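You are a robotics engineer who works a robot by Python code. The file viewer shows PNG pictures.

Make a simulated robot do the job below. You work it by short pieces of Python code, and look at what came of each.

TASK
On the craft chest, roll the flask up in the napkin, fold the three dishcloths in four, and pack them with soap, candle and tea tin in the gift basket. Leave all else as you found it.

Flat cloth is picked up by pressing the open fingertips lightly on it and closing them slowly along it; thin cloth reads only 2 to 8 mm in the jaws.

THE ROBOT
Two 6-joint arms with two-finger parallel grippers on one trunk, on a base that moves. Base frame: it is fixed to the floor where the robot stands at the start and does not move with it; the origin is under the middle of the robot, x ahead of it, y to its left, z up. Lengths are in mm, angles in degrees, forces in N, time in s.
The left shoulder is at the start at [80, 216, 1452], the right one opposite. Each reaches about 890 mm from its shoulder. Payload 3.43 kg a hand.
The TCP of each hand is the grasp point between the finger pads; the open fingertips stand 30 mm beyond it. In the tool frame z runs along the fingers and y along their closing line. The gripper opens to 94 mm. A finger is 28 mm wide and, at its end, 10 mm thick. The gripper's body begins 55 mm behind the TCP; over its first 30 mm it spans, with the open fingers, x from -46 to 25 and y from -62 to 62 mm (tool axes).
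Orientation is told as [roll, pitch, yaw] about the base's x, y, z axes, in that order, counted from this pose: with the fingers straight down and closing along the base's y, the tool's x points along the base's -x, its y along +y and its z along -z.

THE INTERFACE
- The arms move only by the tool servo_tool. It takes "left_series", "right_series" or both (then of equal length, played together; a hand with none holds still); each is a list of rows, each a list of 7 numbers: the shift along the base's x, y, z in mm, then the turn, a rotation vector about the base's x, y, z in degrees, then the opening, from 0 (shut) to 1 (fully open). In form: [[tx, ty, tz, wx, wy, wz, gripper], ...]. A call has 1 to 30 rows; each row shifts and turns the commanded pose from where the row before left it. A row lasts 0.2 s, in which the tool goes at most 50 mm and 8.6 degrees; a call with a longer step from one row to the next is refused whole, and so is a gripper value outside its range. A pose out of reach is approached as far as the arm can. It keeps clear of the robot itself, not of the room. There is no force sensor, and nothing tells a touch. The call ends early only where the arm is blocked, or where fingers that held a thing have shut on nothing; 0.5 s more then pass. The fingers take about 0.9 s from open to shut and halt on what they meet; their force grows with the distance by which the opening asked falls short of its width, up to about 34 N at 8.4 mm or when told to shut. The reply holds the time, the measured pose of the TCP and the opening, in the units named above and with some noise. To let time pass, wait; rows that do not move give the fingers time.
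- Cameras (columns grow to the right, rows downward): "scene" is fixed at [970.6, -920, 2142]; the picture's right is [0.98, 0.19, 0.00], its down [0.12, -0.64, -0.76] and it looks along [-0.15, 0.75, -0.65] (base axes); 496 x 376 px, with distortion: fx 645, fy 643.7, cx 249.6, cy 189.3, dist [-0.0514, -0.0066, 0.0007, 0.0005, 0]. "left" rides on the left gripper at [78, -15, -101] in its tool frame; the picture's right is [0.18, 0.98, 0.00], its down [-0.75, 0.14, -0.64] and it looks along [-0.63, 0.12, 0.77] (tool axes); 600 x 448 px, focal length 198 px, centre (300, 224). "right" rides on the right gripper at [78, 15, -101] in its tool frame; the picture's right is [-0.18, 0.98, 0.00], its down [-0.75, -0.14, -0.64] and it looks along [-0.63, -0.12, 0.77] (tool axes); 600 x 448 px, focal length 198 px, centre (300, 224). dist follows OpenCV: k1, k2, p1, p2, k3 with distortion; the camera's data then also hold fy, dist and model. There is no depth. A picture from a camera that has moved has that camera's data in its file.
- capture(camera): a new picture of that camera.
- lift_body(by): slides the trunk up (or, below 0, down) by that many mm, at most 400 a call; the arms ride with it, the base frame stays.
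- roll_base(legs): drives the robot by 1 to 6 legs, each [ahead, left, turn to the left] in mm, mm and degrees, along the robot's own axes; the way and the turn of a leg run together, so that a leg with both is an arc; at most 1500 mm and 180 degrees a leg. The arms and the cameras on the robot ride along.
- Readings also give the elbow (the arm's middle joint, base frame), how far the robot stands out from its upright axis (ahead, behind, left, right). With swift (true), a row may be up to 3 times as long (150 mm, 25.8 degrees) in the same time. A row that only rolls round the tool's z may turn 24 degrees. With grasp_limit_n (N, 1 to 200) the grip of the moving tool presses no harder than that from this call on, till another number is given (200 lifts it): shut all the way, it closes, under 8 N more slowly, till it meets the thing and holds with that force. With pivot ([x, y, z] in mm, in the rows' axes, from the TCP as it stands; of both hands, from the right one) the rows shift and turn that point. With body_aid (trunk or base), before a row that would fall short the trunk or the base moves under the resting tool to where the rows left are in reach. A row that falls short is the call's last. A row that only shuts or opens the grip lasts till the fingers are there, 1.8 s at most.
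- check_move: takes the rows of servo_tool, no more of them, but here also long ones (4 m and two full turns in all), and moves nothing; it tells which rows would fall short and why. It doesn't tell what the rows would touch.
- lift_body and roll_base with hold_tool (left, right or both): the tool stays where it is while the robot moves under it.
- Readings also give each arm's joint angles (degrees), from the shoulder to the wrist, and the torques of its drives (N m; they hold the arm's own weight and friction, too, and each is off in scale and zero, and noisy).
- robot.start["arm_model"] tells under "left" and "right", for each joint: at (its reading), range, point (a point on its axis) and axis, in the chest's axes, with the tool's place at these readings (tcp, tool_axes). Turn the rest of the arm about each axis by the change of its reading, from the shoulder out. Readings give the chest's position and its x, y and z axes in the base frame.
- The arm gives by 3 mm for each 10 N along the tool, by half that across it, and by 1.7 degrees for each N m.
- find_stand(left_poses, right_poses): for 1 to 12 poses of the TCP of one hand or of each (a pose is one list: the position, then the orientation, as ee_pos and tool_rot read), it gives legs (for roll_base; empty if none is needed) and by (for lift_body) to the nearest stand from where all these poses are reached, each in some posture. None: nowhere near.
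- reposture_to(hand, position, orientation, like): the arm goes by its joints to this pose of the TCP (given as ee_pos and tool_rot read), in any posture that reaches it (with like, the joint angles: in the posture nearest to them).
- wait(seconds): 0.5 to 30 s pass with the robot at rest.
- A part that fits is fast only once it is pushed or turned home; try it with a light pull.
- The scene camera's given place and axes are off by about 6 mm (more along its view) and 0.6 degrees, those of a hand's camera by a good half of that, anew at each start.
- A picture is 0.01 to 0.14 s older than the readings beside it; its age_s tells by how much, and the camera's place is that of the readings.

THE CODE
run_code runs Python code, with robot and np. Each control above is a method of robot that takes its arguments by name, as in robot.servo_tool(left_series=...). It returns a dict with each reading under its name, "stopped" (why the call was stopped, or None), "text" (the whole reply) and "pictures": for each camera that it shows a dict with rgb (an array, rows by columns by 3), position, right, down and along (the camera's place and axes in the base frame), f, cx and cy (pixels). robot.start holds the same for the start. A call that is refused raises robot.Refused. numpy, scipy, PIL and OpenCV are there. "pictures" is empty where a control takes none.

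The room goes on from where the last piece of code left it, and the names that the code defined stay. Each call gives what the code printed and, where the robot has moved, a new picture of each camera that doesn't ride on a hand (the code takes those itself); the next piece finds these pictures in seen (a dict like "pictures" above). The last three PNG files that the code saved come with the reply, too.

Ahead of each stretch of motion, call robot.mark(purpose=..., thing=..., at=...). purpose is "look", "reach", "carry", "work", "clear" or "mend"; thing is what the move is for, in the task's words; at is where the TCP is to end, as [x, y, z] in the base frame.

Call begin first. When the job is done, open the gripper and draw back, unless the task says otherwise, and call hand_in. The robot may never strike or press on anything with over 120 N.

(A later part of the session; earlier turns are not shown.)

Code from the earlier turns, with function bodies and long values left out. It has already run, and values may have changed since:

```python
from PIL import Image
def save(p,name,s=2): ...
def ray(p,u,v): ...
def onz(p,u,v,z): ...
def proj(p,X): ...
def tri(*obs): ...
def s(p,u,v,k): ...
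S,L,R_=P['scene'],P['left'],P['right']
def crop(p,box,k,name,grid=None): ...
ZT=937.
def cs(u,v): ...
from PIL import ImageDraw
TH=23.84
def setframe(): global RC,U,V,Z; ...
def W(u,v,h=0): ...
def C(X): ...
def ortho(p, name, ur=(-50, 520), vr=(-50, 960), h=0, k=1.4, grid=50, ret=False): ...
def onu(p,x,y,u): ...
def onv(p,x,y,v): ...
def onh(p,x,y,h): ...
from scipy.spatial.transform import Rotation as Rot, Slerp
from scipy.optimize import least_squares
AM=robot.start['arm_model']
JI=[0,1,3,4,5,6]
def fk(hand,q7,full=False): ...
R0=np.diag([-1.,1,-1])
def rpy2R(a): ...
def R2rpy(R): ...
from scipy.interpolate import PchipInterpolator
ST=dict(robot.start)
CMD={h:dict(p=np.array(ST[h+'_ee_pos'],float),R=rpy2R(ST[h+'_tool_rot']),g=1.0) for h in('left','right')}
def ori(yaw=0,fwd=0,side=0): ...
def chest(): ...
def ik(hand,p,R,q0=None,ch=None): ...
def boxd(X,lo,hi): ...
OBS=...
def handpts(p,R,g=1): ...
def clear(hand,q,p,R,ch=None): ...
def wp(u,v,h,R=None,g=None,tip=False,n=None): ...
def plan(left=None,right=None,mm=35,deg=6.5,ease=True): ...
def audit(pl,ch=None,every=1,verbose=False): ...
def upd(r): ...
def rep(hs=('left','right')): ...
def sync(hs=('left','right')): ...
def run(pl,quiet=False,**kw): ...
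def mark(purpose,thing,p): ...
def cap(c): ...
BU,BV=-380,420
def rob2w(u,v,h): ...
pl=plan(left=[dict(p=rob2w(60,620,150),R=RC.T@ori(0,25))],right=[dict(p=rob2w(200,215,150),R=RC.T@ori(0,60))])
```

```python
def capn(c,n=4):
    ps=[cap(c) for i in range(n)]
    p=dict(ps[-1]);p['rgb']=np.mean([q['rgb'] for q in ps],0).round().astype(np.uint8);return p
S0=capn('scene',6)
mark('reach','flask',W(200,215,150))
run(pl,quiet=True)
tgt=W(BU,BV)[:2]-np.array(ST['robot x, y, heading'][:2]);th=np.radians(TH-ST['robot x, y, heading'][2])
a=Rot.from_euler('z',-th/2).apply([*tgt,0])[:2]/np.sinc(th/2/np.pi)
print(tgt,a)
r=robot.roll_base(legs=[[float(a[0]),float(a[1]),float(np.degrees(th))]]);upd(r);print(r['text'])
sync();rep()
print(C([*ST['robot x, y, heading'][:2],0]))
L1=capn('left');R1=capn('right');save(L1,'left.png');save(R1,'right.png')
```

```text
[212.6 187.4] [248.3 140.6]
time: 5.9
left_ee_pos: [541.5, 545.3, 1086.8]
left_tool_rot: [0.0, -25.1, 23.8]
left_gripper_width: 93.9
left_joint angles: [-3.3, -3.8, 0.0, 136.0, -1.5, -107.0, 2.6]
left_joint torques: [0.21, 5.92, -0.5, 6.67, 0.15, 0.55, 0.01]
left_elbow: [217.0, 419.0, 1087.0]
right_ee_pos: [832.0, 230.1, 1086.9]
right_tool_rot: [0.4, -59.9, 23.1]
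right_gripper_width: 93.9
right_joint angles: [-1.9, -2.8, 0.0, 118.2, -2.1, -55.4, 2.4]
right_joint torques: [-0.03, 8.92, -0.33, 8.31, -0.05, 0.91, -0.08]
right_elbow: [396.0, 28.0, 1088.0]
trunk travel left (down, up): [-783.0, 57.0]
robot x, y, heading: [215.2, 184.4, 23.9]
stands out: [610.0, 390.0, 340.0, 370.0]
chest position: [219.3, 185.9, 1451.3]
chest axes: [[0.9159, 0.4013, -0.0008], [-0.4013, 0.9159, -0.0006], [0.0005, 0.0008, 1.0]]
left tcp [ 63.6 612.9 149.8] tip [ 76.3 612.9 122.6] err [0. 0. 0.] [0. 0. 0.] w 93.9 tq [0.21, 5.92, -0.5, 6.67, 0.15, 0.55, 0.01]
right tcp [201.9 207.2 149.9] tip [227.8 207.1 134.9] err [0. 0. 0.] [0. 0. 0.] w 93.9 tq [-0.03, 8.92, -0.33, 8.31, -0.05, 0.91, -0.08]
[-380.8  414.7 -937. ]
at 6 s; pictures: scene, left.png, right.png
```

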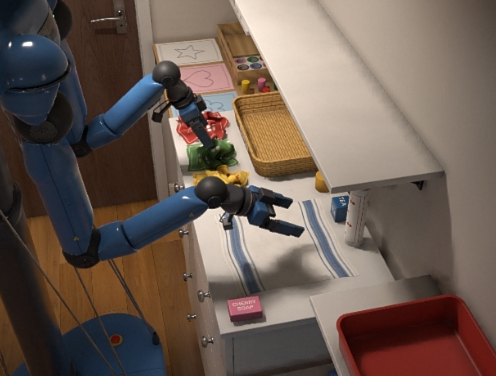

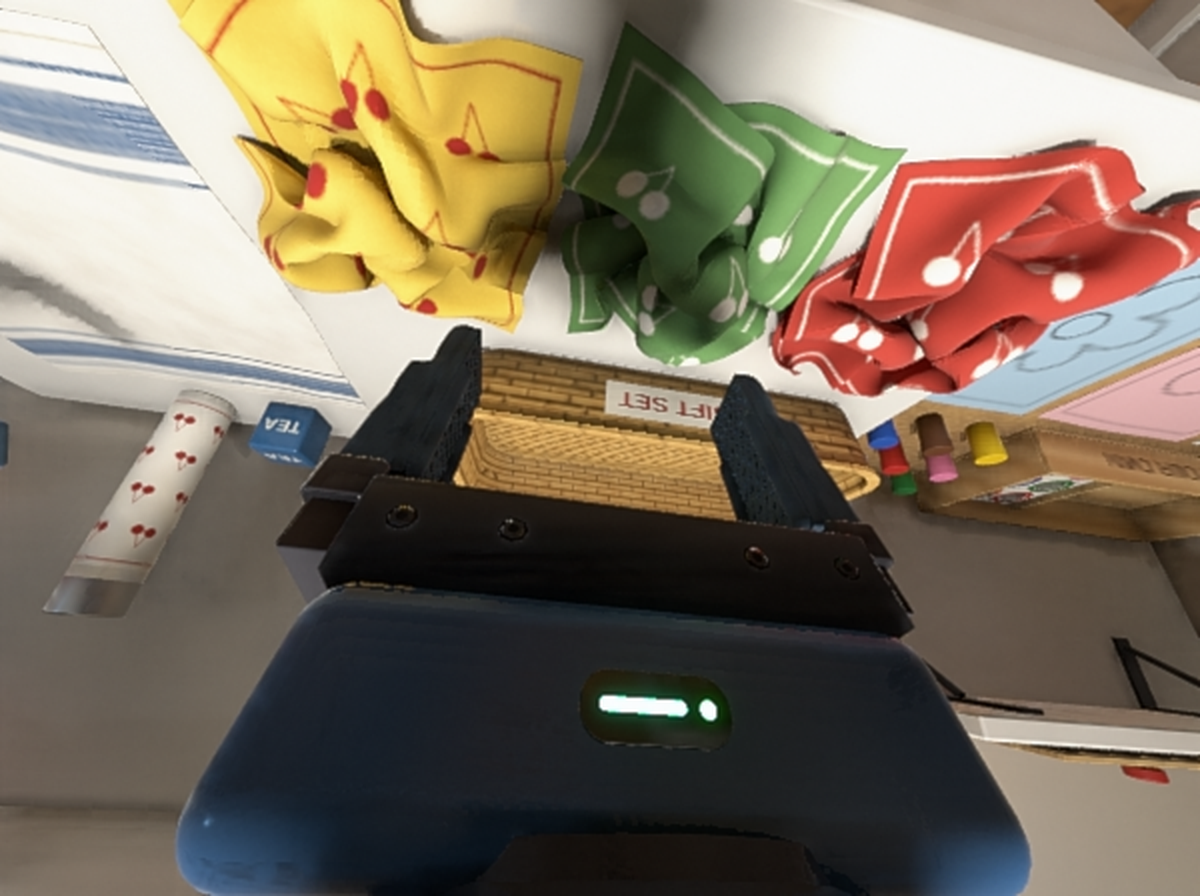

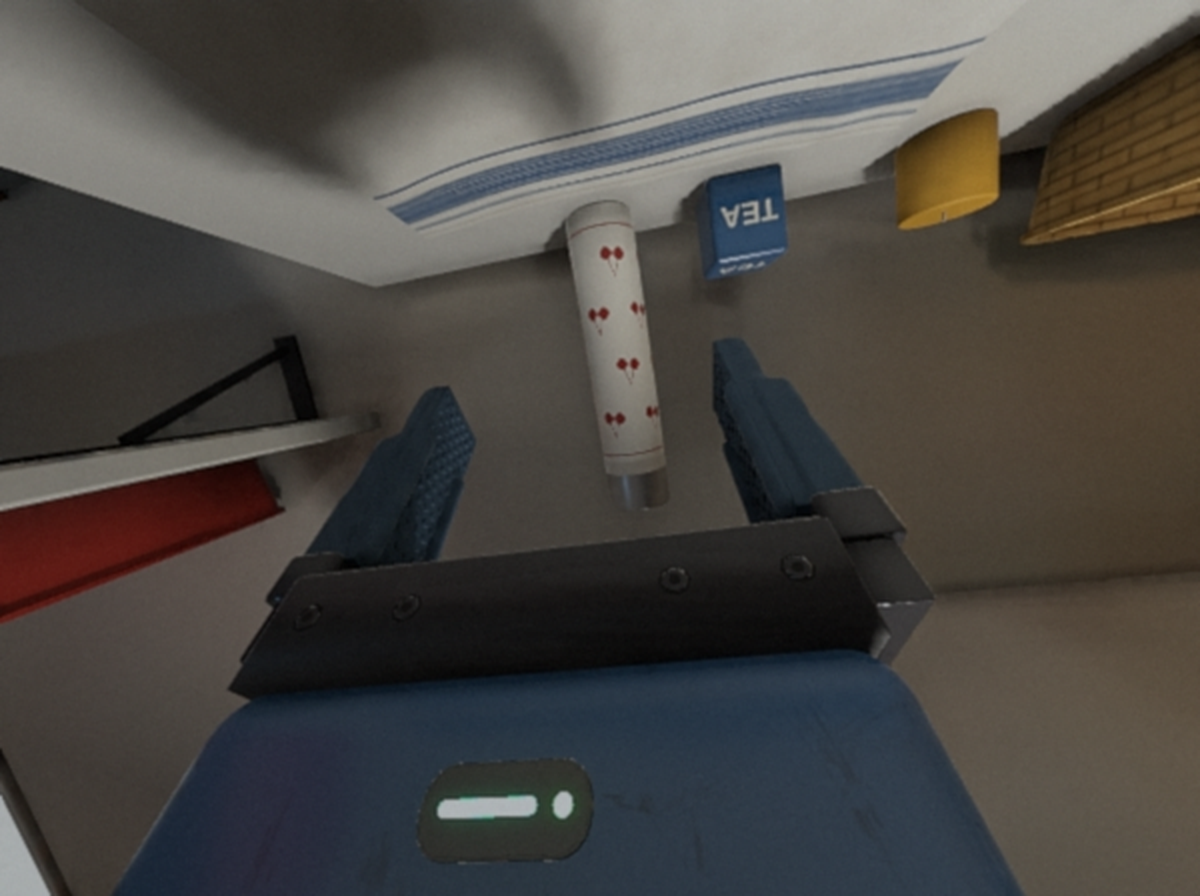

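```python
def zoom(p,box,k,name=None,step=10,gain=1.,pts=None):
    a=np.clip(p['rgb'].astype(float)*gain,0,255).astype(np.uint8)
    im=Image.fromarray(a).crop(box); im=im.resize((im.width*k,im.height*k),Image.BICUBIC)
    d=ImageDraw.Draw(im,'RGBA')
    for x in range(-(-box[0]//step)*step,box[2],step):
        X=(x-box[0]+.5)*k;d.line([(X,0),(X,8)],fill=(0,255,255,255));d.text((X+2,8),str(x),fill=(0,255,255,255))
    for y in range(-(-box[1]//step)*step,box[3],step):
        Y=(y-box[1]+.5)*k;d.line([(0,Y),(8,Y)],fill=(0,255,255,255));d.text((10,Y-5),str(y),fill=(0,255,255,255))
    if pts is not None:
        for q in proj(p,pts):
            X,Y=(q[0]-box[0]+.5)*k,(q[1]-box[1]+.5)*k;d.ellipse([X-2,Y-2,X+2,Y+2],fill=(255,0,255,255))
    if name: im.save(name)
    return im
def zp(p,box,k):
    return lambda x,y:(p,box[0]+x/k-.5,box[1]+y/k-.5)
b1=(170,0,530,270);zoom(R1,b1,4,'a.png',20,1.5)
b2=(0,0,240,320);zoom(L1,b2,4,'b.png',20)
ortho(L1,'o.png',ur=(-30,480),vr=(150,960),k=1.6)
```

```text
at 6 s; pictures: a.png, b.png, o.png
```

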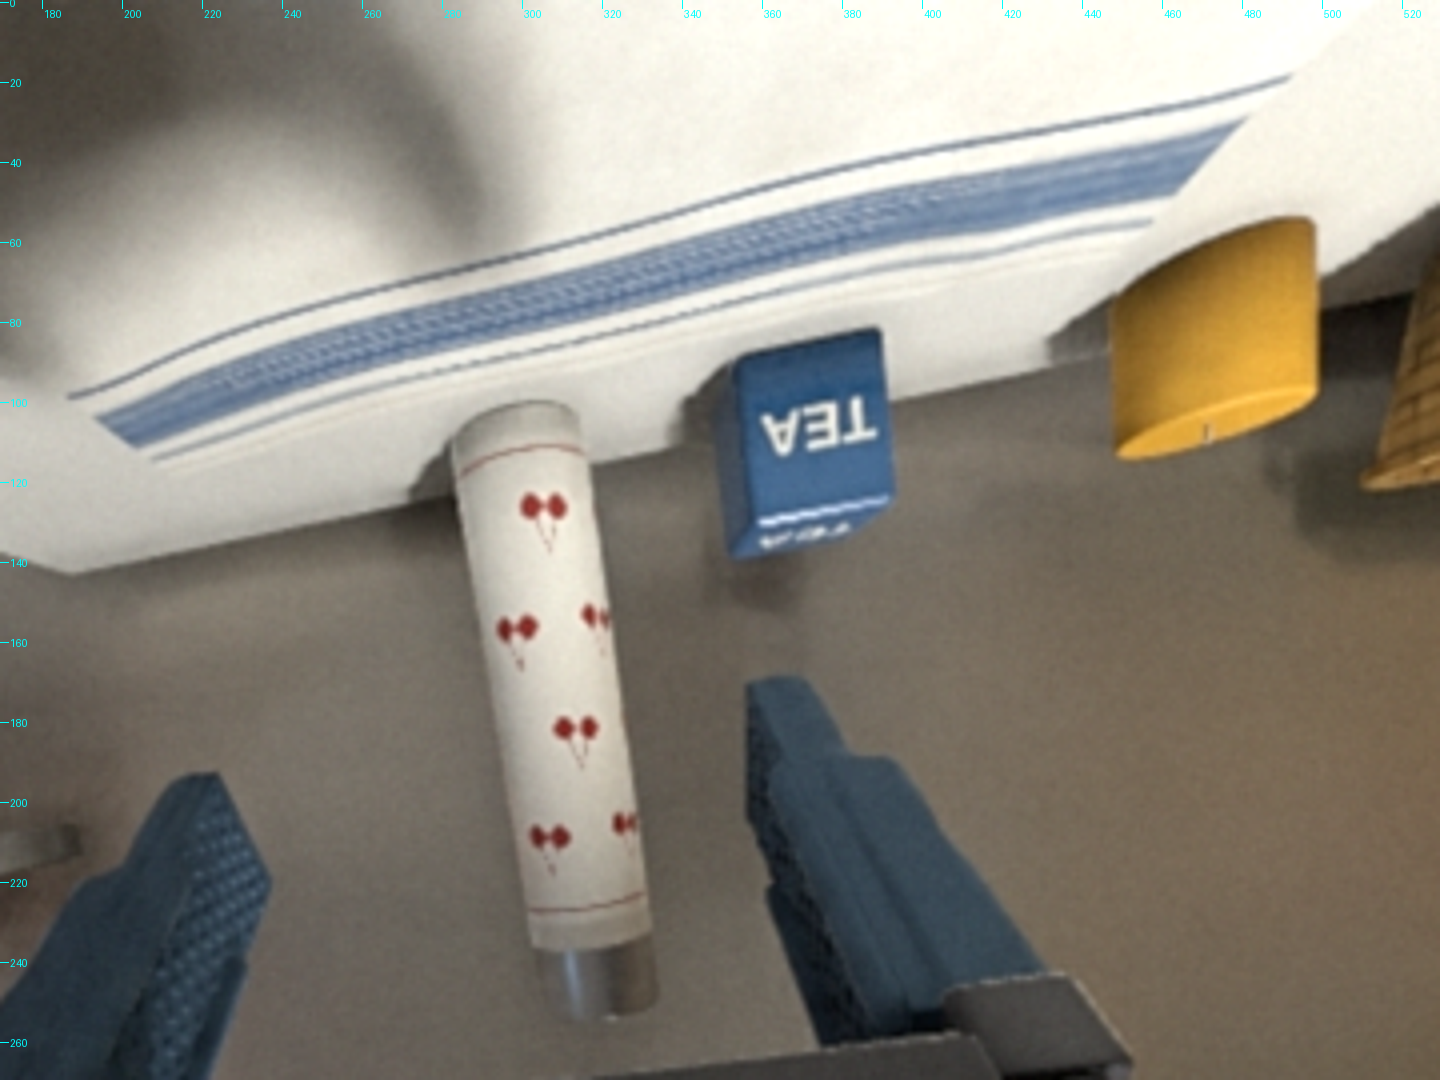

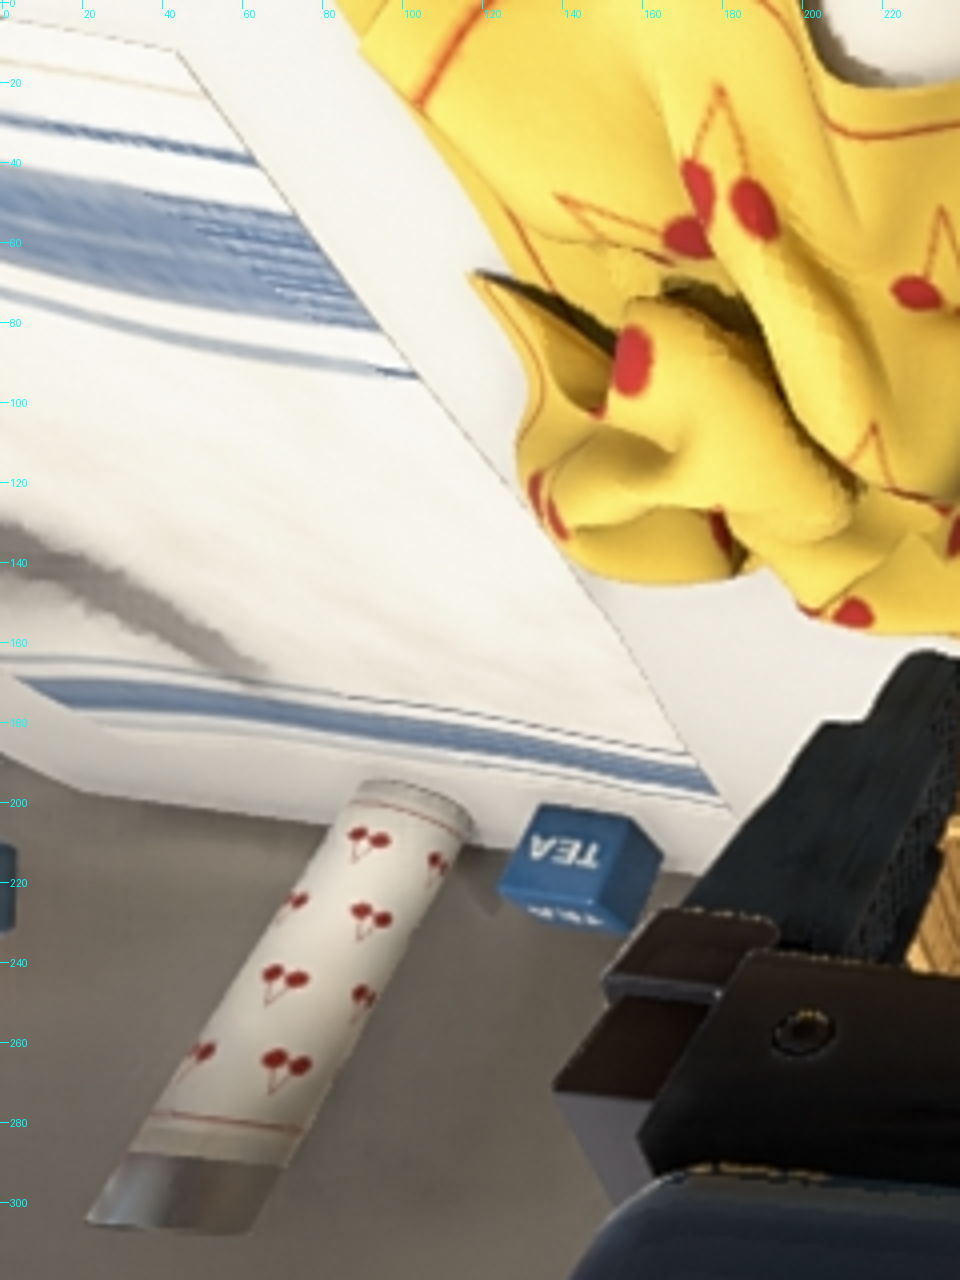

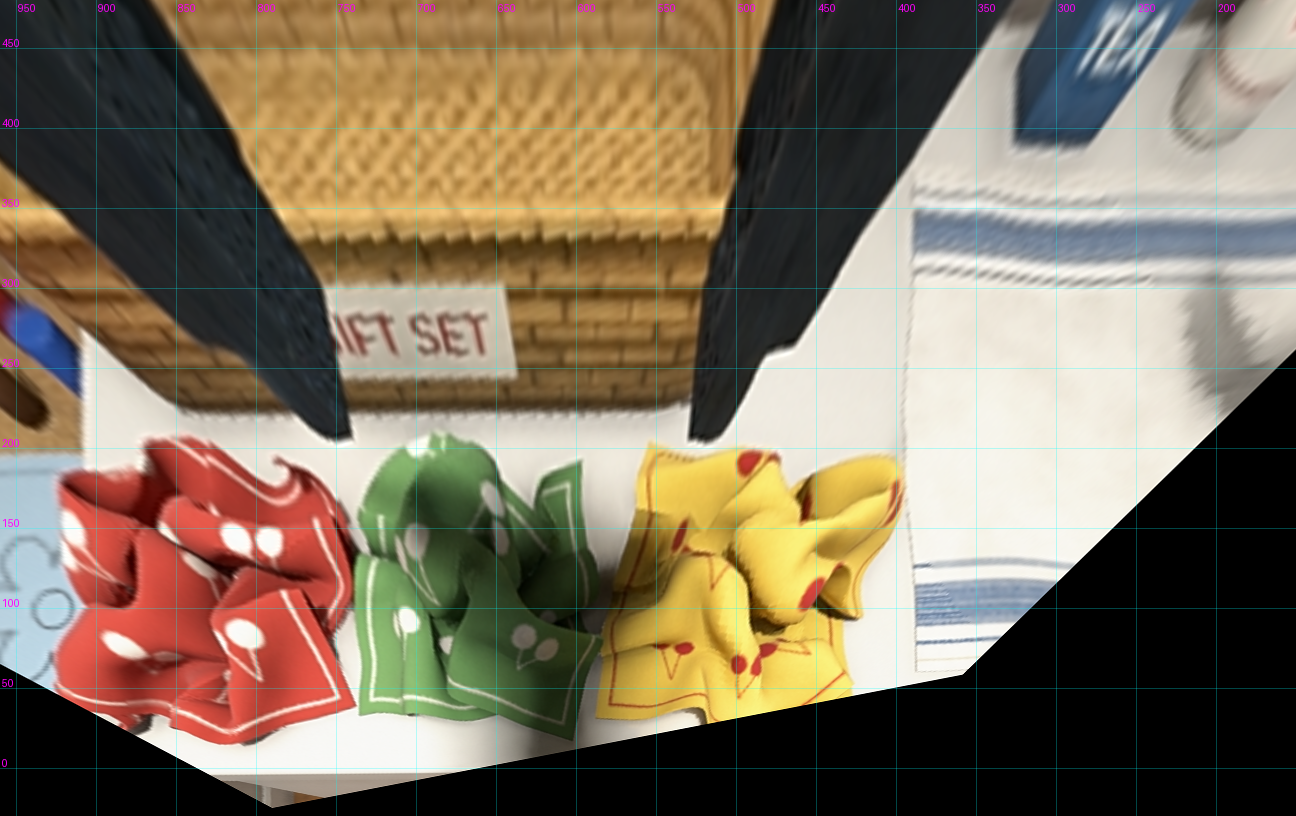

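```python
A=zp(R1,b1,4);B=zp(L1,b2,4)
Sx=lambda x,y:(S,*cs(x,y))
Lx=lambda x,y:(L,x/6-.5,y/6+300-.5)
for p,n in((S,'scene'),(S0,'scene'),(L,'left'),(L1,'left'),(R_,'right'),(R1,'right')): p['cam']=n
TP=[ # on table
[Sx(693,609),A(1292,76),B(689,753)],[Sx(711,605),A(1248,118),B(698,767)],[Sx(752,598),A(1178,193),B(718,794)],[Sx(772,595),A(1153,221),B(726,805)],
[Sx(874,990),A(67,398)],[Sx(897,987),A(95,418)],[Sx(941,983),A(133,450)],[Sx(967,980),A(155,460)],
[Sx(296,671),B(258,162)],[Sx(316,666),B(298,216)],[Sx(358,660),B(383,330)],[Sx(381,657),B(420,377)],
[Sx(437,1078),Lx(582,94)],[Sx(456,1072),Lx(617,110)],[Sx(499,1059),Lx(703,149)],[Sx(525,1052),Lx(735,164)],[A(73,573),B(85,792)]]
FP=[[A(530,506),B(358,835)],[A(556,506),B(381,840)],[A(564,728),B(273,973)],[A(589,727),B(298,979)],[A(590,614),B(361,910)],[A(619,823),B(273,1059)],
[s(S,564,513,3),s(L,862,471,2),s(L1,627,24,2)],[s(L,1123,452,2),s(L1,906,149,2)],
[s(S,606,887,3),s(L,323,425,2),s(R_,924,300,2)],[s(S,930,893,3),Lx(135,805)],
[Sx(337,1103),Lx(235,102)],[Sx(493,1081),Lx(497,230)],[Sx(351,1181),Lx(77,130)]]
CAL={c:np.zeros(6) for c in('scene','left','right')}
def fix(p,cal=None):
    if 'raw' in p: p=p['raw']
    x=(cal or CAL)[p['cam']];M=np.stack([p['right'],p['down'],p['along']],1)
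    M2=M@Rot.from_rotvec(np.radians(x[3:])).as_matrix();q=dict(p);q['raw']=p
    q['position']=p['position']+M@x[:3];q['right'],q['down'],q['along']=M2.T
    return q
def BA(TP,FP,KP=(),zfix=None):
    X0=np.r_[np.zeros(18),ZT,np.ravel([tri(*o)[0][:2] for o in TP]),np.ravel([tri(*o)[0] for o in FP])]
    def f(x):
        cal=dict(scene=x[:6],left=x[6:12],right=x[12:18]);res=[x[:6]/[4,4,8,.4,.4,.4],x[6:12]/[2,2,3,.25,.25,.25],x[12:18]/[2,2,3,.25,.25,.25]]
        if zfix: res.append([(x[18]-zfix)/.5])
        pts=[np.r_[q,x[18]] for q in x[19:19+2*len(TP)].reshape(-1,2)]+list(x[19+2*len(TP):].reshape(-1,3))+[k[0] for k in KP]
        cache={}
        for X,o in zip(pts,TP+FP+[k[1] for k in KP]):
            for p,u,v in o:
                if id(p) not in cache: cache[id(p)]=fix(p,cal)
                res.append((proj(cache[id(p)],X)[0]-[u,v])/.5)
        return np.concatenate(res)
    r=least_squares(f,X0,loss='soft_l1',f_scale=2);x=r.x
    print('rms',np.sqrt(np.mean(r.fun**2)),'max',np.abs(r.fun).max(),'z',x[18],'sd z',np.sqrt(np.linalg.inv(r.jac.T@r.jac)[18,18]))
    print(np.round(x[:18].reshape(3,6),2).tolist())
    return x
x=BA(TP,FP)
CAL=dict(scene=x[:6],left=x[6:12],right=x[12:18])
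print([C(np.r_[q,x[18]]) for q in x[19:19+2*len(TP)].reshape(-1,2)])
print(C(x[19+2*len(TP):].reshape(-1,3)))
```

```text
rms 0.6272253173866585 max 2.604685231434189 z 951.6958703444418 sd z 1.7242342259199945
[[3.18, -2.6, 2.36, 0.01, -0.37, 0.09], [-3.18, 1.32, -7.57, 0.04, -0.31, 0.02], [0.98, -2.77, -1.36, 0.04, 0.32, -0.02]]
[array([288.1, 391.6,  14.7]), array([299.5, 391.4,  14.7]), array([323.8, 392.4,  14.7]), array([334.6, 393.1,  14.7]), array([298.2,  97.8,  14.7]), array([310.6,  97.5,  14.7]), array([333. ,  95.4,  14.7]), array([344.9,  95.7,  14.7]), array([ 65.7, 393. ,  14.7]), array([ 75.6, 393.1,  14.7]), array([ 99.8, 393.7,  14.7]), array([111.7, 394.2,  14.7]), array([75.9, 90.9, 14.7]), array([85.8, 92.5, 14.7]), array([109.9,  97.5,  14.7]), array([121.8,  97.9,  14.7]), array([433.8,   5. ,  14.7])]
[[ 363.   214.3   46.2]
 [ 365.9  223.    46.8]
 [ 362.9  214.4  120.8]
 [ 365.7  223.1  121.8]
 [ 369.1  229.2   83.4]
 [ 369.2  228.8  158. ]
 [   9.4  598.4   13.4]
 [  23.9  723.8   14.9]
 [ -22.3  216.9 -104.1]
 [ 183.8  -49.   141.8]
 [  23.8   67.9   38. ]
 [  97.2   63.3   39.5]
 [  23.    21.2   39.6]]
at 6 s; pictures: none, as the robot has not moved
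```

```python
def tippts(p,R,w=93.9):
    return p+np.array([(x,sg*y,30) for sg in(-1,1) for y in(w/2,w/2+10) for x in(-14,14)])@R.T
tl=tippts(np.array(ST['left_ee_pos']),rpy2R(ST['left_tool_rot']));tr=tippts(np.array(ST['right_ee_pos']),rpy2R(ST['right_tool_rot']))
def tile(ims,name,cols=None):
    cols=cols or len(ims);rows=-(-len(ims)//cols);w=max(i.width for i in ims);h=max(i.height for i in ims)
    T=Image.new('RGB',(w*cols,h*rows))
    for i,m in enumerate(ims):T.paste(m,(w*(i%cols),h*(i//cols)))
    T.save(name)
tile([zoom(L1,(200,150,260,220),10,gain=2.5,pts=tl),zoom(L1,(345,170,405,240),10,gain=2.5,pts=tl),zoom(R1,(190,180,250,250),10,gain=2,pts=tr),zoom(R1,(345,160,405,230),10,gain=2,pts=tr)],'a.png',2)
S1=capn('scene',6);S1['cam']='scene'
t0=np.r_[tippts(np.array(robot.start['left_ee_pos']),R0),tippts(np.array(robot.start['right_ee_pos']),R0)]
tile([zoom(S1,(260,185,320,245),10,pts=tr),zoom(S1,(185,110,245,170),10,pts=tl),zoom(S0,(125,165,185,225),10,pts=t0),zoom(S0,(110,295,170,355),10,pts=t0)],'b.png',2)
print(proj(L1,tl),proj(R1,tr))
```

```text
[[237.3 198.5]
 [236.7 164.4]
 [224.  196.5]
 [221.6 161.8]
 [352.6 216.2]
 [365.9 186.9]
 [364.  218. ]
 [378.6 189. ]] [[246.9 215.4]
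 [233.6 186. ]
 [235.5 217.2]
 [221.  188.2]
 [362.  197.6]
 [362.5 163.5]
 [375.2 195.6]
 [377.5 160.9]]
at 6 s; pictures: a.png, b.png
```

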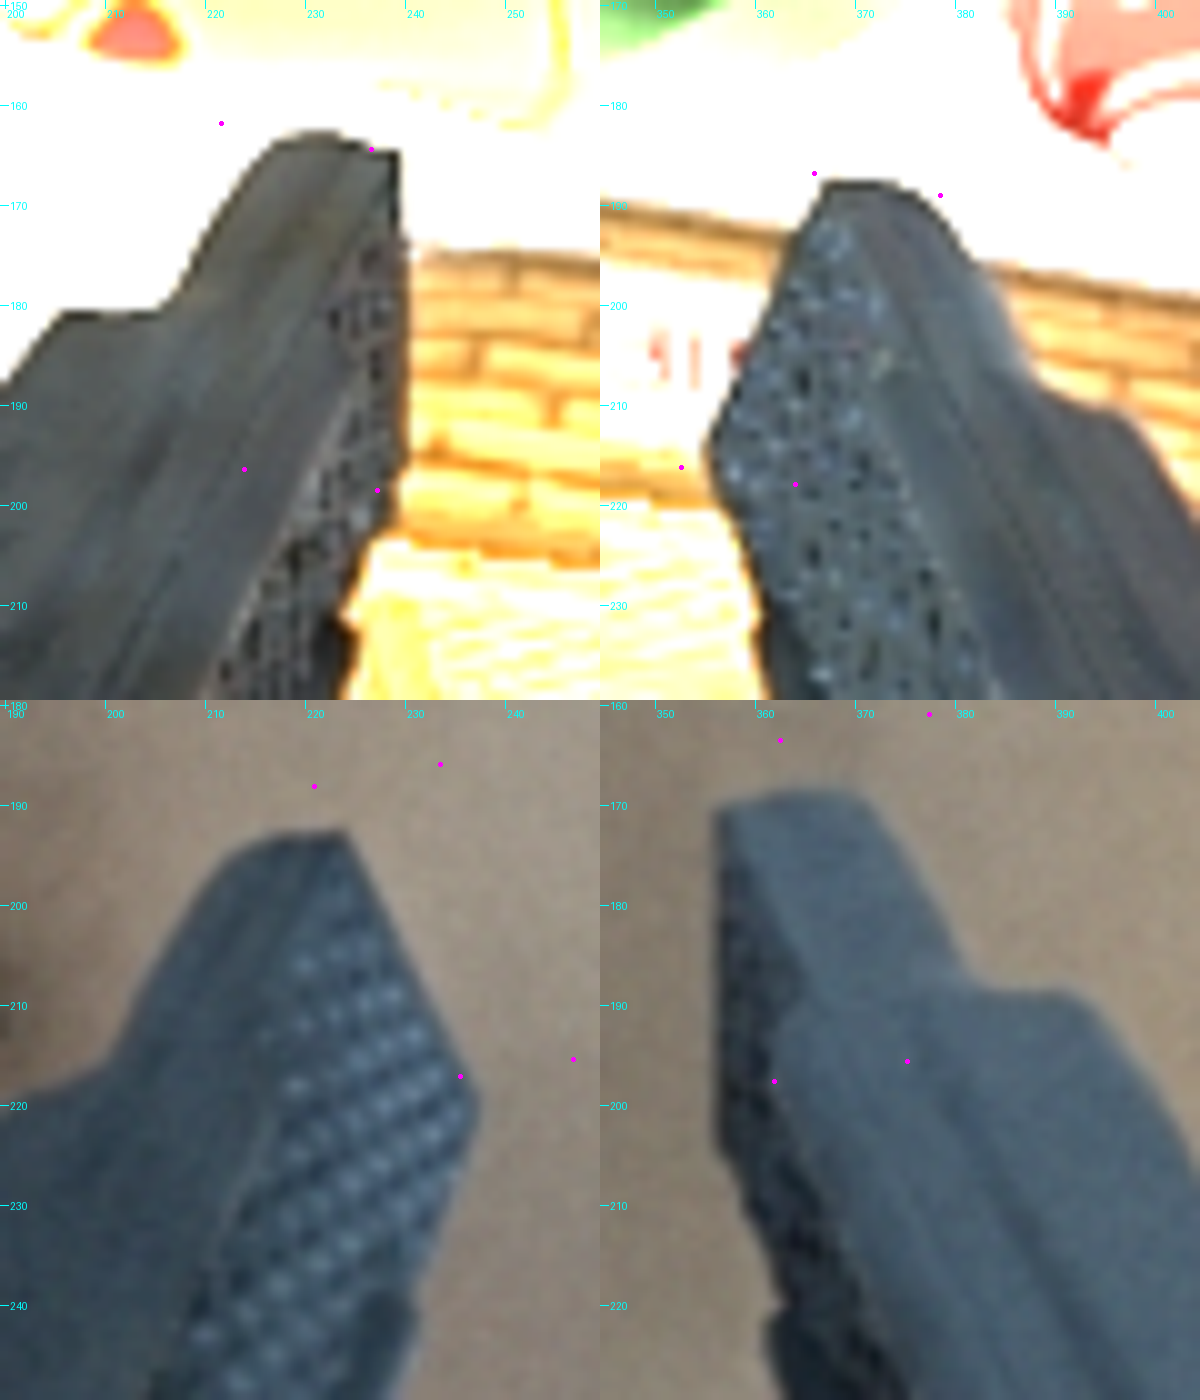

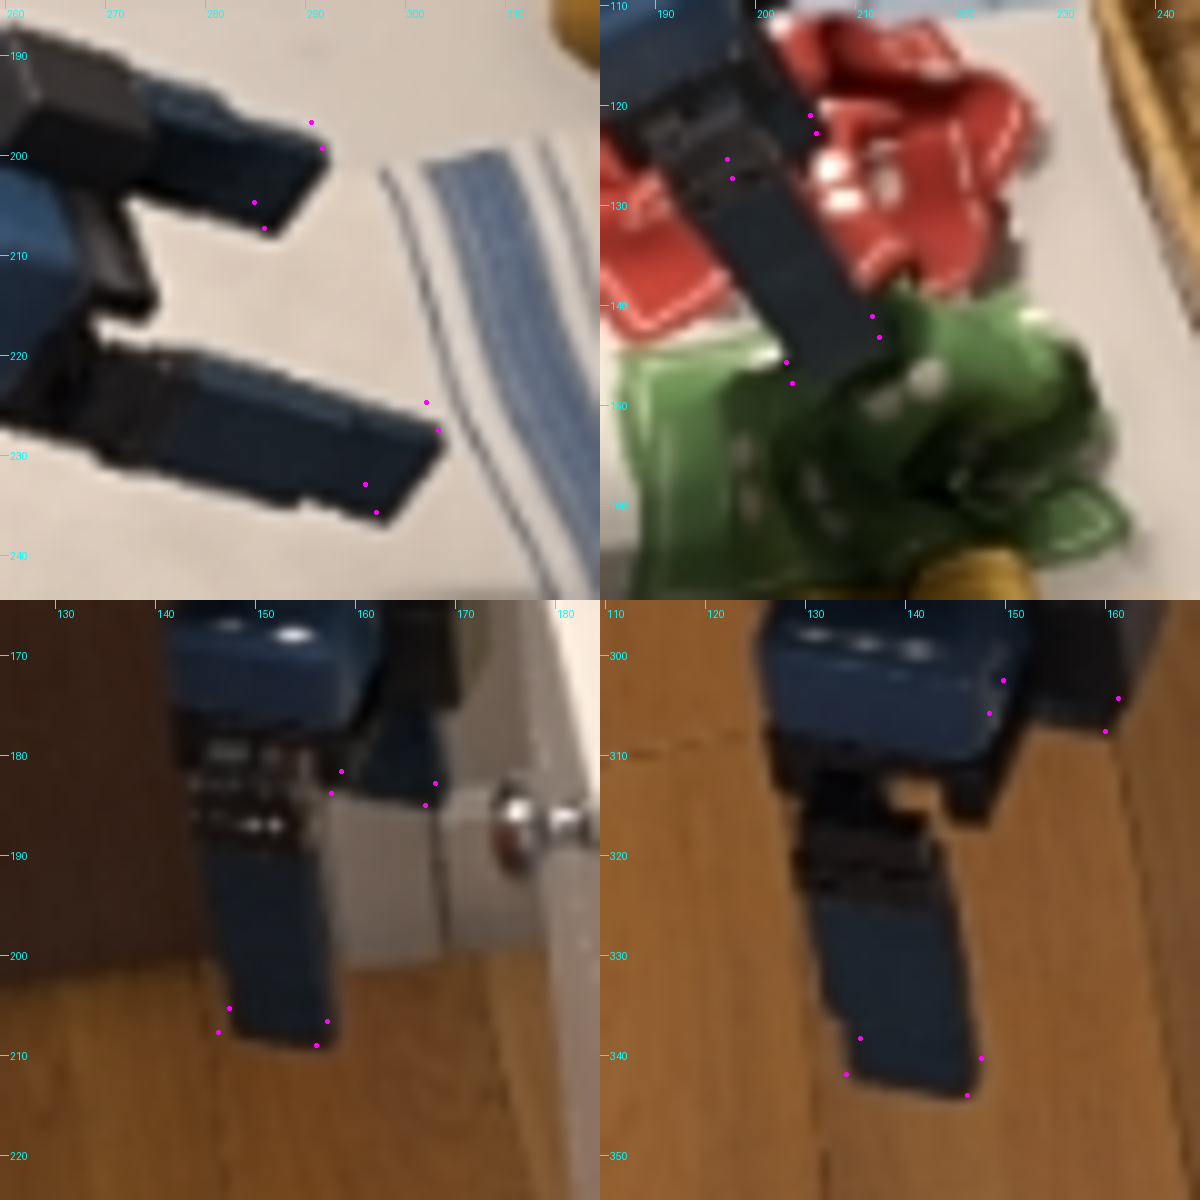

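```python
def tp(h,x,y,st=None):
    st=st or ST
    return np.array(st[h+'_ee_pos'])+rpy2R(st[h+'_tool_rot'])@[x,y,30]
e=13.4
KP=[(tp('left',e,-47),[(L1,239,164.6)]),(tp('left',-e,-47),[(L1,240.3,197)]),(tp('left',e,47),[(L1,366.8,187.7)]),(tp('left',-e,47),[(L1,355,215.5)]),
(tp('right',e,-47),[(R1,224.2,192.6)]),(tp('right',-e,-47),[(R1,237.7,220.5)]),(tp('right',e,47),[(R1,356,170.3),(S1,287,208.2)]),(tp('right',-e,47),[(R1,356.2,203.5),(S1,292.4,200.6)]),
(tp('right',-e,-56),[(S1,304.2,228.6)]),(tp('right',e,-56),[(S1,298,237.1)]),
(tp('left',e,-56,robot.start),[(S0,147.5,208.3)]),(tp('left',-e,-56,robot.start),[(S0,157.3,209.4)]),
(tp('right',e,-56,robot.start),[(S0,134.8,342.5)]),(tp('right',-e,-56,robot.start),[(S0,146.5,344.2)])]
x=BA(TP,FP,KP)
CAL=dict(scene=x[:6],left=x[6:12],right=x[12:18])
print([C(np.r_[q,x[18]]) for q in x[19:19+2*len(TP)].reshape(-1,2)])
print(C(x[19+2*len(TP):].reshape(-1,3)))
for X,o in KP:
    print([(proj(fix(p),X)[0]-[u,v]) for p,u,v in o],end=' ')
```

```text
rms 0.8247110682965164 max 4.256767896176314 z 949.372281439045 sd z 0.45061397581693985
[[3.74, -1.39, -0.06, 0.06, -0.23, -0.19], [-0.76, 0.18, -2.46, -0.24, -0.25, -0.11], [5.11, -4.55, 3.55, 0.22, 0.22, -0.24]]
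[array([294.3, 395. ,  12.4]), array([305.7, 394.7,  12.4]), array([330.1, 395.7,  12.4]), array([341. , 396.4,  12.4]), array([305.6,  99.2,  12.4]), array([318. ,  99.1,  12.4]), array([340.4,  97. ,  12.4]), array([352.4,  97.4,  12.4]), array([ 70.8, 396.1,  12.4]), array([ 80.7, 396.1,  12.4]), array([105. , 396.6,  12.4]), array([117. , 397.1,  12.4]), array([81.4, 92.3, 12.4]), array([91.2, 93.8, 12.4]), array([115.4,  98.8,  12.4]), array([127.4,  99.2,  12.4]), array([443.4,   4.4,  12.4])]
[[ 369.1  217.2   44.7]
 [ 372.1  225.9   45.2]
 [ 368.5  217.5  119.6]
 [ 371.4  226.2  120.5]
 [ 375.   232.2   82. ]
 [ 374.5  232.   156.8]
 [  14.8  601.3    8. ]
 [  29.5  728.7    8.7]
 [ -18.6  218.7 -108.7]
 [ 189.5  -48.3  139.8]
 [  29.    68.6   34.8]
 [ 102.8   64.1   36.6]
 [  28.3   21.8   36.4]]
[array([0.8, 0.5])] [array([-0.2,  0.1])] [array([-0.1, -0.6])] [array([-1. , -0.7])] [array([ 0.3, -0.1])] [array([0.6, 0.3])] [array([-0. ,  0.4]), array([0.1, 0.3])] [array([-0.2, -0.1]), array([0.3, 0.3])] [array([-0.2,  0.3])] [array([ 0.1, -0.4])] [array([0.4, 0.1])] [array([-0. ,  0.3])] [array([ 0.2, -0. ])] [array([0.1, 0.3])]
at 6 s; pictures: none, as the robot has not moved
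```

```python
ZT=949.4
Sf=fix(S0)
a=onz(Sf,*cs(302,1271),ZT);b=onz(Sf,*cs(46,190),ZT)
print(a,b,np.degrees(np.arctan2(*(b-a)[[1,0]]))-90,np.linalg.norm(b-a))
TH=float(np.degrees(np.arctan2(*(b-a)[[1,0]]))-90);O=np.r_[a[:2],0];setframe()
def cap(c):
    r=robot.capture(camera=c);upd(r);p=r['pictures'][c];p['cam']=c;return fix(p)
def capn(c,n=4):
    ps=[cap(c) for i in range(n)]
    p=dict(ps[-1]);p['rgb']=np.mean([q['rgb'] for q in ps],0).round().astype(np.uint8)
    for k in('position','right','down','along'): p[k]=np.mean([q[k] for q in ps],0)
    p['raw']=dict(p['raw']);p['raw']['rgb']=p['rgb']
    for k in('position','right','down','along'): p['raw'][k]=np.mean([q['raw'][k] for q in ps],0)
    return p
Rf,Lf=fix(R1),fix(L1);A=zp(Rf,b1,4);B=zp(Lf,b2,4)
def fitcyl(obs,x0):
    def f(x):
        r=[]
        for p,u,v in obs:
            o,d=ray(p,u,v);o=C(o)[:2];d=(d@RC)[:2];d/=np.linalg.norm(d)
            r.append(abs(d[0]*(x[1]-o[1])-d[1]*(x[0]-o[0]))-x[2])
        return r
    r=least_squares(f,x0);return r.x,r.fun
print('flask',fitcyl([A(453,470),A(587,450),A(490,690),A(620,690),A(529,940),A(652,930),B(355,790),B(470,830),B(128,1153),B(288,1165),(Sf,*cs(926,790)),(Sf,*cs(1016,790))],[395,215,24]))
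print('flask top',onu(*A(605,1021),372),'cap start',onu(*A(595,950),370),'bottom',onu(*A(520,402),370))
print('candle',fitcyl([A(1112,310),A(1117,450),A(1314,230),A(1318,385),(Sf,*cs(778,520))],[390,440,25]),onu(*A(1208,438),385))
print('tin front bottom',onh(*A(738,355),0),onh(*A(881,327),0),onh(*B(540,803),0),onh(*B(630,815),0),onh(*B(663,856),0))
print('tin top',C(tri(A(756,519),B(500,884))[0]),C(tri(A(892,497),B(592,897))[0]),C(tri(A(730,558),B(500,890))[0]))
ortho(Sf,'o.png',ur=(-30,480),vr=(-30,930),k=1.5)
im=ortho(Rf,None,ur=(230,480),vr=(-30,600),k=2);im.point(lambda v:min(255,int(v*1.4))).save('b.png')
```

```text
[731.8 -47.1 949.4] [364.5 772.8 949.4] 24.135608659616395 898.4227627049994
flask (array([397.1, 218.4,  24.2]), array([ 0.2,  0.9, -0.3,  0.9,  0.3,  0.6,  0.6, -0.5,  0.3, -0.6, -2. , -0.4]))
flask top [372.  220.4 216.4] cap start [370.  220.7 188.2] bottom [370.  223.    0.3]
candle (array([388.7, 444.7,  24.5]), array([-0. ,  0. , -0.4,  0.4, -0. ])) [385.  441.3  49.4]
tin front bottom [371.7 294.3   0. ] [374.2 339.5   0. ] [373.5 293.2   0. ] [372.4 339.1   0. ] [422.9 334.4   0. ]
tin top [372.2 294.7  49.6] [372.8 338.4  50.3] [383.4 287.8  53.5]
at 6 s; pictures: o.png, b.png
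```

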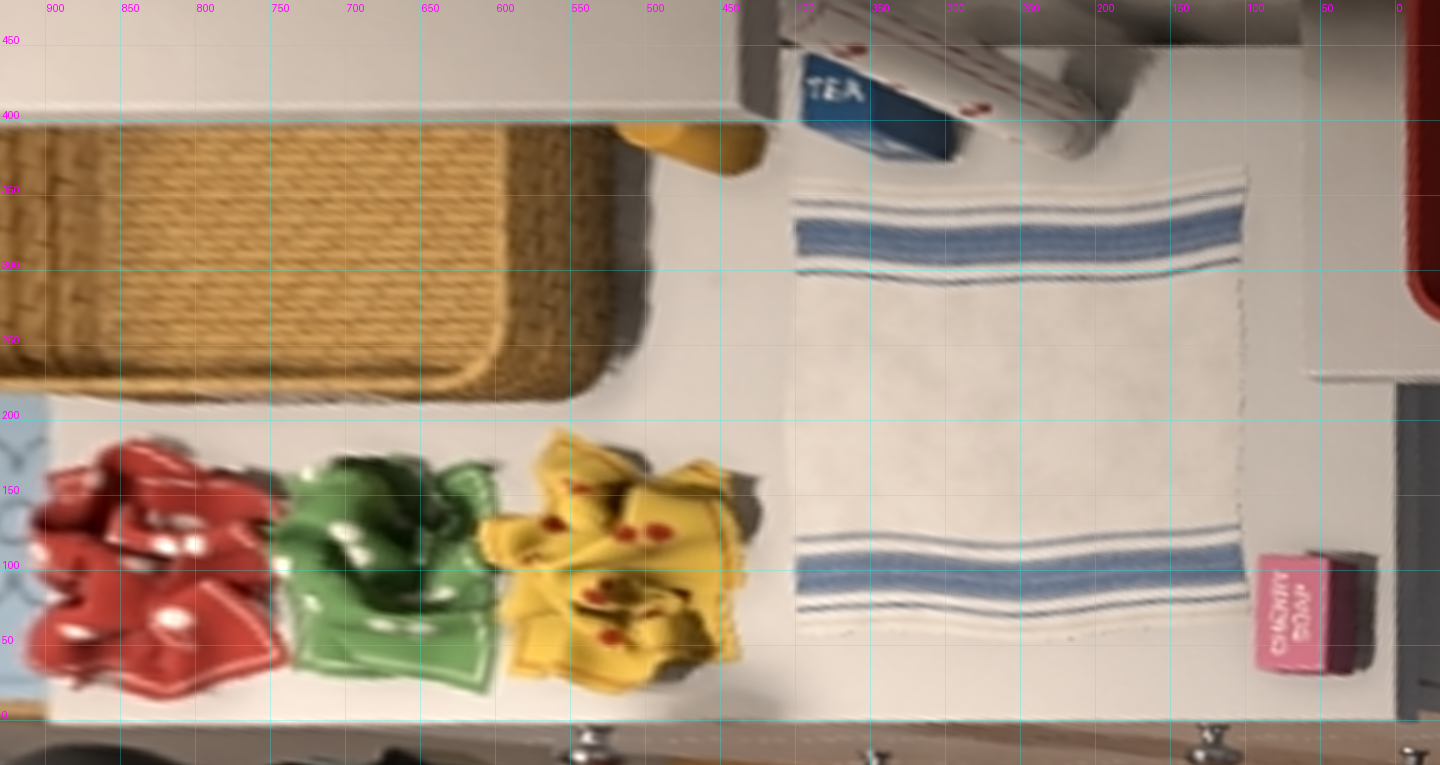

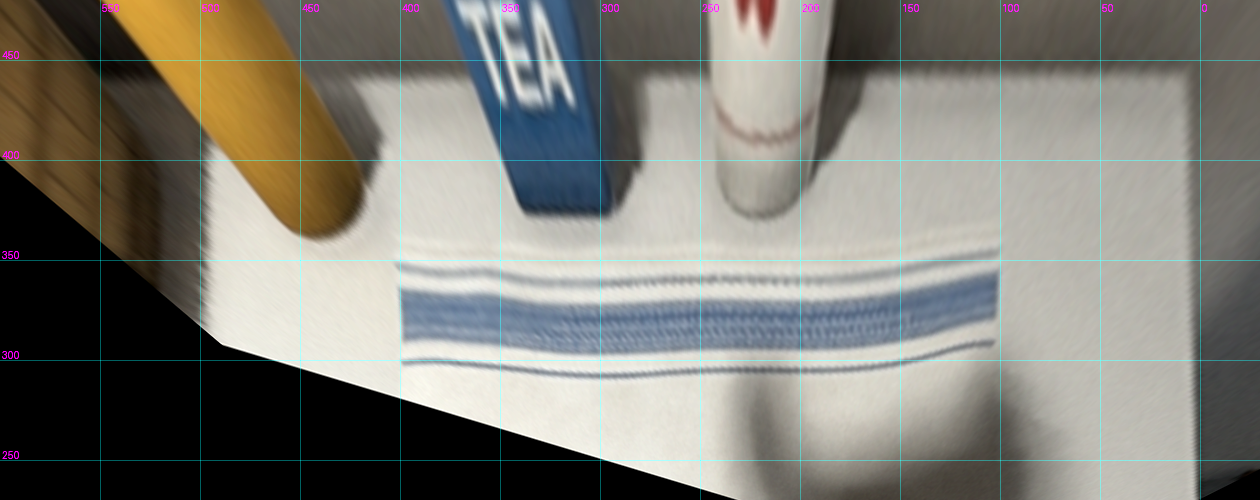

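```python
OBS={'shelf':((212,-15,352),(480,1300,392)),'shelf2':((186,-900,95),(480,-45,290)),'wall':((462,-900,-900),(600,1500,1500))}
Rg=ori(0,70);FA=W(396.5,219,112);pg=FA-14*Rg[:,2]
pl=plan(right=[dict(p=pg-70*Rg[:,2]-8*Z,R=Rg),dict(p=pg,n=3)])
audit(pl)
mark('reach','flask',pg);run(pl)
p=capn('right',2);save(p,'right.png')
```

```text
right 8 rows; ikerr 0.0 {'shelf': 113, 'shelf2': 196, 'wall': 46, 'bodyh': 53} 
   qmin [ -2.4  -0.6  77.   -3.1 -53.    2.6] qmax [ -2.   21.3 114.8  -2.3 -28.3   3.3] maxstep 6.5
right tcp [382.6 218.5 117.8] tip [410.7 218.4 107.4] err [-0.8 -0.5  1. ] [-0.1  0.2 -0.2] w 93.9 tq [-0.28, 16.71, -0.69, 8.42, -0.24, 1.14, 0.04]
at 8 s; pictures: scene, right.png
```

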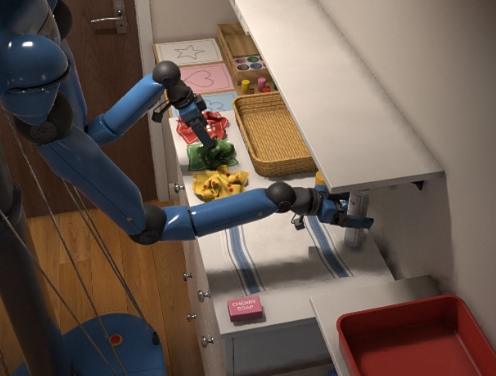

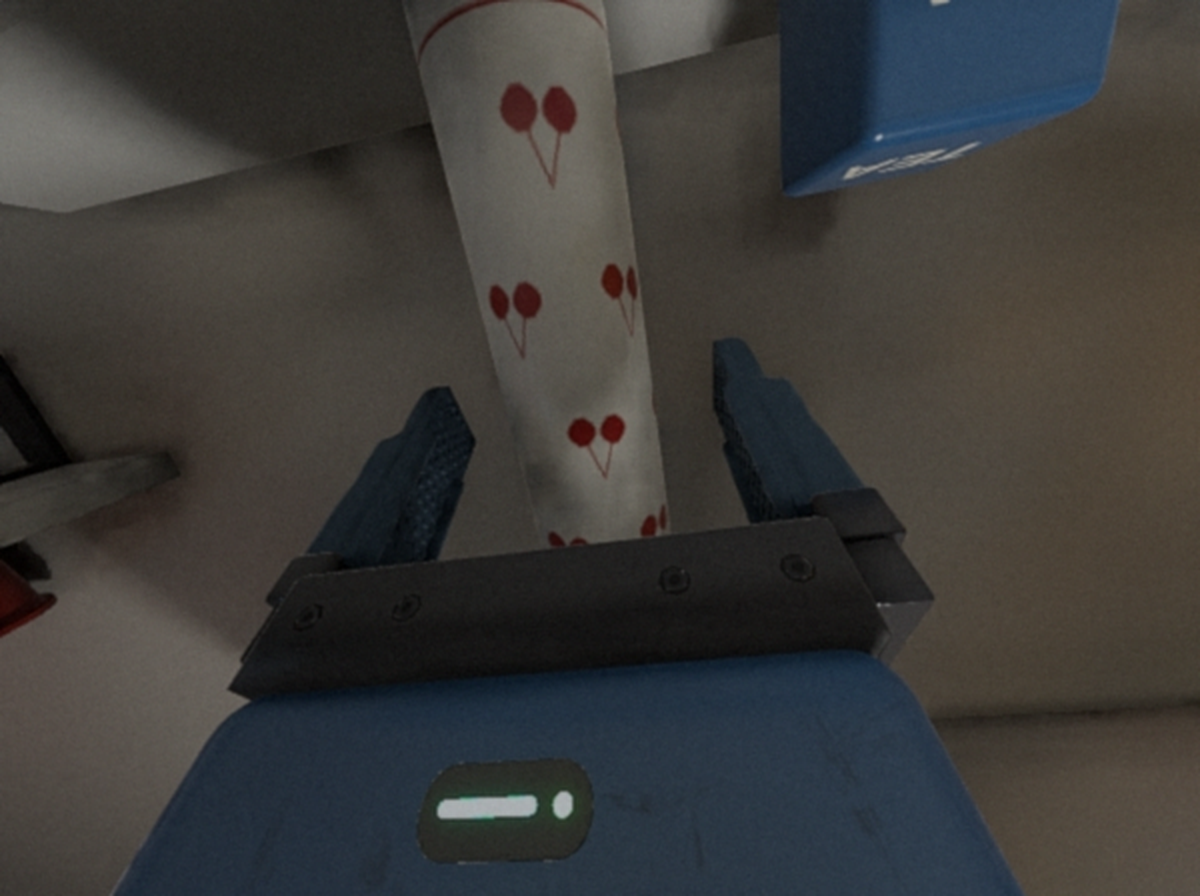

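```python
R2=p
print(fitcyl([s(R2,417,60,2),s(R2,606,20,2),s(R2,470,268,2),s(R2,636,268,2),s(R2,532,530,2),s(R2,668,520,2),A(453,470),A(587,450),A(529,940),A(652,930),B(355,790),B(470,830)],[395,215,24]))
print('cherry',C(tri(s(R2,518,107,2),A(530,506))[0]),C(tri(s(R2,581,432,2),A(564,728))[0]))
def grip(quiet=False,n=1,hold=0,limit=None,**gs):
    # straight to opening(s) in n rows
    pl={}
    for h,g in gs.items():
        gg=np.r_[np.linspace(CMD[h]['g'],g,n+1)[1:],[g]*hold]
        pl[h]=dict(rows=np.c_[np.zeros((len(gg),6)),gg],p=np.tile(CMD[h]['p'],(len(gg),1)),R=np.tile(CMD[h]['R'],(len(gg),1,1)),g=gg)
    return run(pl,quiet,**({'grasp_limit_n':limit} if limit else {}))
r=grip(right=0)
Rp=ori(90,0,-20);pp=W(188,254,25)-14*Rp[:,2]
sl=Slerp([0,1],Rot.from_matrix([Rg,Rp]))
pl=plan(right=[dict(p=pg+W(-20,0,18)-W(0,0,0),n=1.5),dict(p=W(290,235,140),R=sl(.3).as_matrix()),dict(p=W(205,255,105),R=sl(.8).as_matrix()),dict(p=pp+18*Z,R=Rp),dict(p=pp+2*Z,n=2)])
audit(pl)
ax=Rg.T@Z;c0=Rg.T@(FA-pg)
for P_,R in zip(pl['right']['p'],pl['right']['R']): print(C(P_+R@(c0-112*ax)),C(P_+R@(c0+104*ax)))
```

```text
(array([396. , 218.6,  24.4]), array([-0.4,  0.2, -0.5, -0.2,  1. , -0.2,  0. ,  0.3,  0.2,  0.1, -0.2, -0.2]))
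cherry [380.  220.3  30.2] [366.  221.9 107.4]
right tcp [382.9 218.9 117.5] tip [411.1 218.8 107.3] err [-0.5 -0.1  0.7] [-0.3 -0.2 -0.2] w 49.9 tq [0.44, 16.61, -0.31, 7.91, -0.01, 0.9, 0.02]
right 23 rows; ikerr 0.0 {'shelf': 14, 'shelf2': 181, 'wall': 52, 'bodyh': 61} 
   qmin [ -14.8   15.9   79.8  -20.7 -111.6  -82.4] qmax [ -0.8  24.6 103.1   7.  -30.2   3.2] maxstep 9.0
[389.8 219.    7.6] [389.8 219.  223.6]
[376.5 219.   18. ] [376.5 219.  234. ]
[355.5 213.   19.5] [369.1 227.5 234.5]
[334.7 208.1  21.4] [360.8 237.9 233.7]
[314.5 203.7  23.9] [351.9 249.3 231.7]
[295.4 199.4  26.9] [342.7 261.2 228.4]
[278.  194.6  30.6] [333.6 272.7 224.1]
[262.6 188.9  34.6] [324.9 283.2 218.7]
[248.3 183.1  38.6] [315.6 293.4 211.7]
[235.1 177.5  42.3] [305.7 303.2 203.2]
[223.2 172.   45.9] [295.2 312.5 193.4]
[212.7 166.9  49.2] [284.2 321.2 182.3]
[203.6 162.   52.3] [272.8 329.2 170.3]
[196.1 157.6  55.2] [261.2 336.4 157.5]
[190.4 153.6  57.8] [249.6 342.6 144. ]
[186.3 150.1  60.1] [238.  347.8 130.1]
[184.1 147.1  62. ] [226.6 352.  115.7]
[182.6 144.9  58.8] [214.5 355.2  96.4]
[182.5 143.5  51.6] [202.5 357.4  73.6]
[185.2 142.4  44.8] [192.1 358.2  51.9]
[188.  142.   38.3] [188.  358.   38.3]
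[188.  142.   30.3] [188.  358.   30.3]
[188. 142.  27.] [188. 358.  27.]
at 9 s; pictures: scene
```

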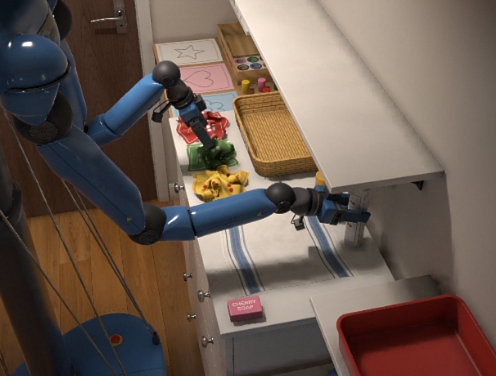

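```python
pp=W(188,254,26)-14*Rp[:,2]
pl=plan(right=[dict(p=pg+W(-20,0,18)-W(0,0,0),n=1.5),dict(p=W(280,235,132),R=sl(.3).as_matrix()),dict(p=W(195,255,88),R=sl(.8).as_matrix()),dict(p=pp+15*Z,R=Rp),dict(p=pp+1.5*Z,n=2)])
audit(pl)
mark('carry','flask',pp);run(pl)
p=capn('right',2);save(p,'right.png');p=capn('left',2);save(p,'left.png')
```

```text
right 23 rows; ikerr 0.0 {'shelf': 33, 'shelf2': 183, 'wall': 52, 'bodyh': 61} 
   qmin [ -14.8   14.4   79.8  -20.7 -110.9  -82.3] qmax [ -0.8  24.6 104.7   7.  -30.2   3.2] maxstep 9.0
right tcp [187.6 258.2  41.3] tip [187.6 248.   13.1] err [-0.4 -0.6  0.6] [ 0.1 -0.1 -0. ] w 49.9 tq [-0.13, 17.13, -0.22, 7.6, -0.52, -0.22, -0.03]
at 14 s; pictures: scene, right.png, left.png
```

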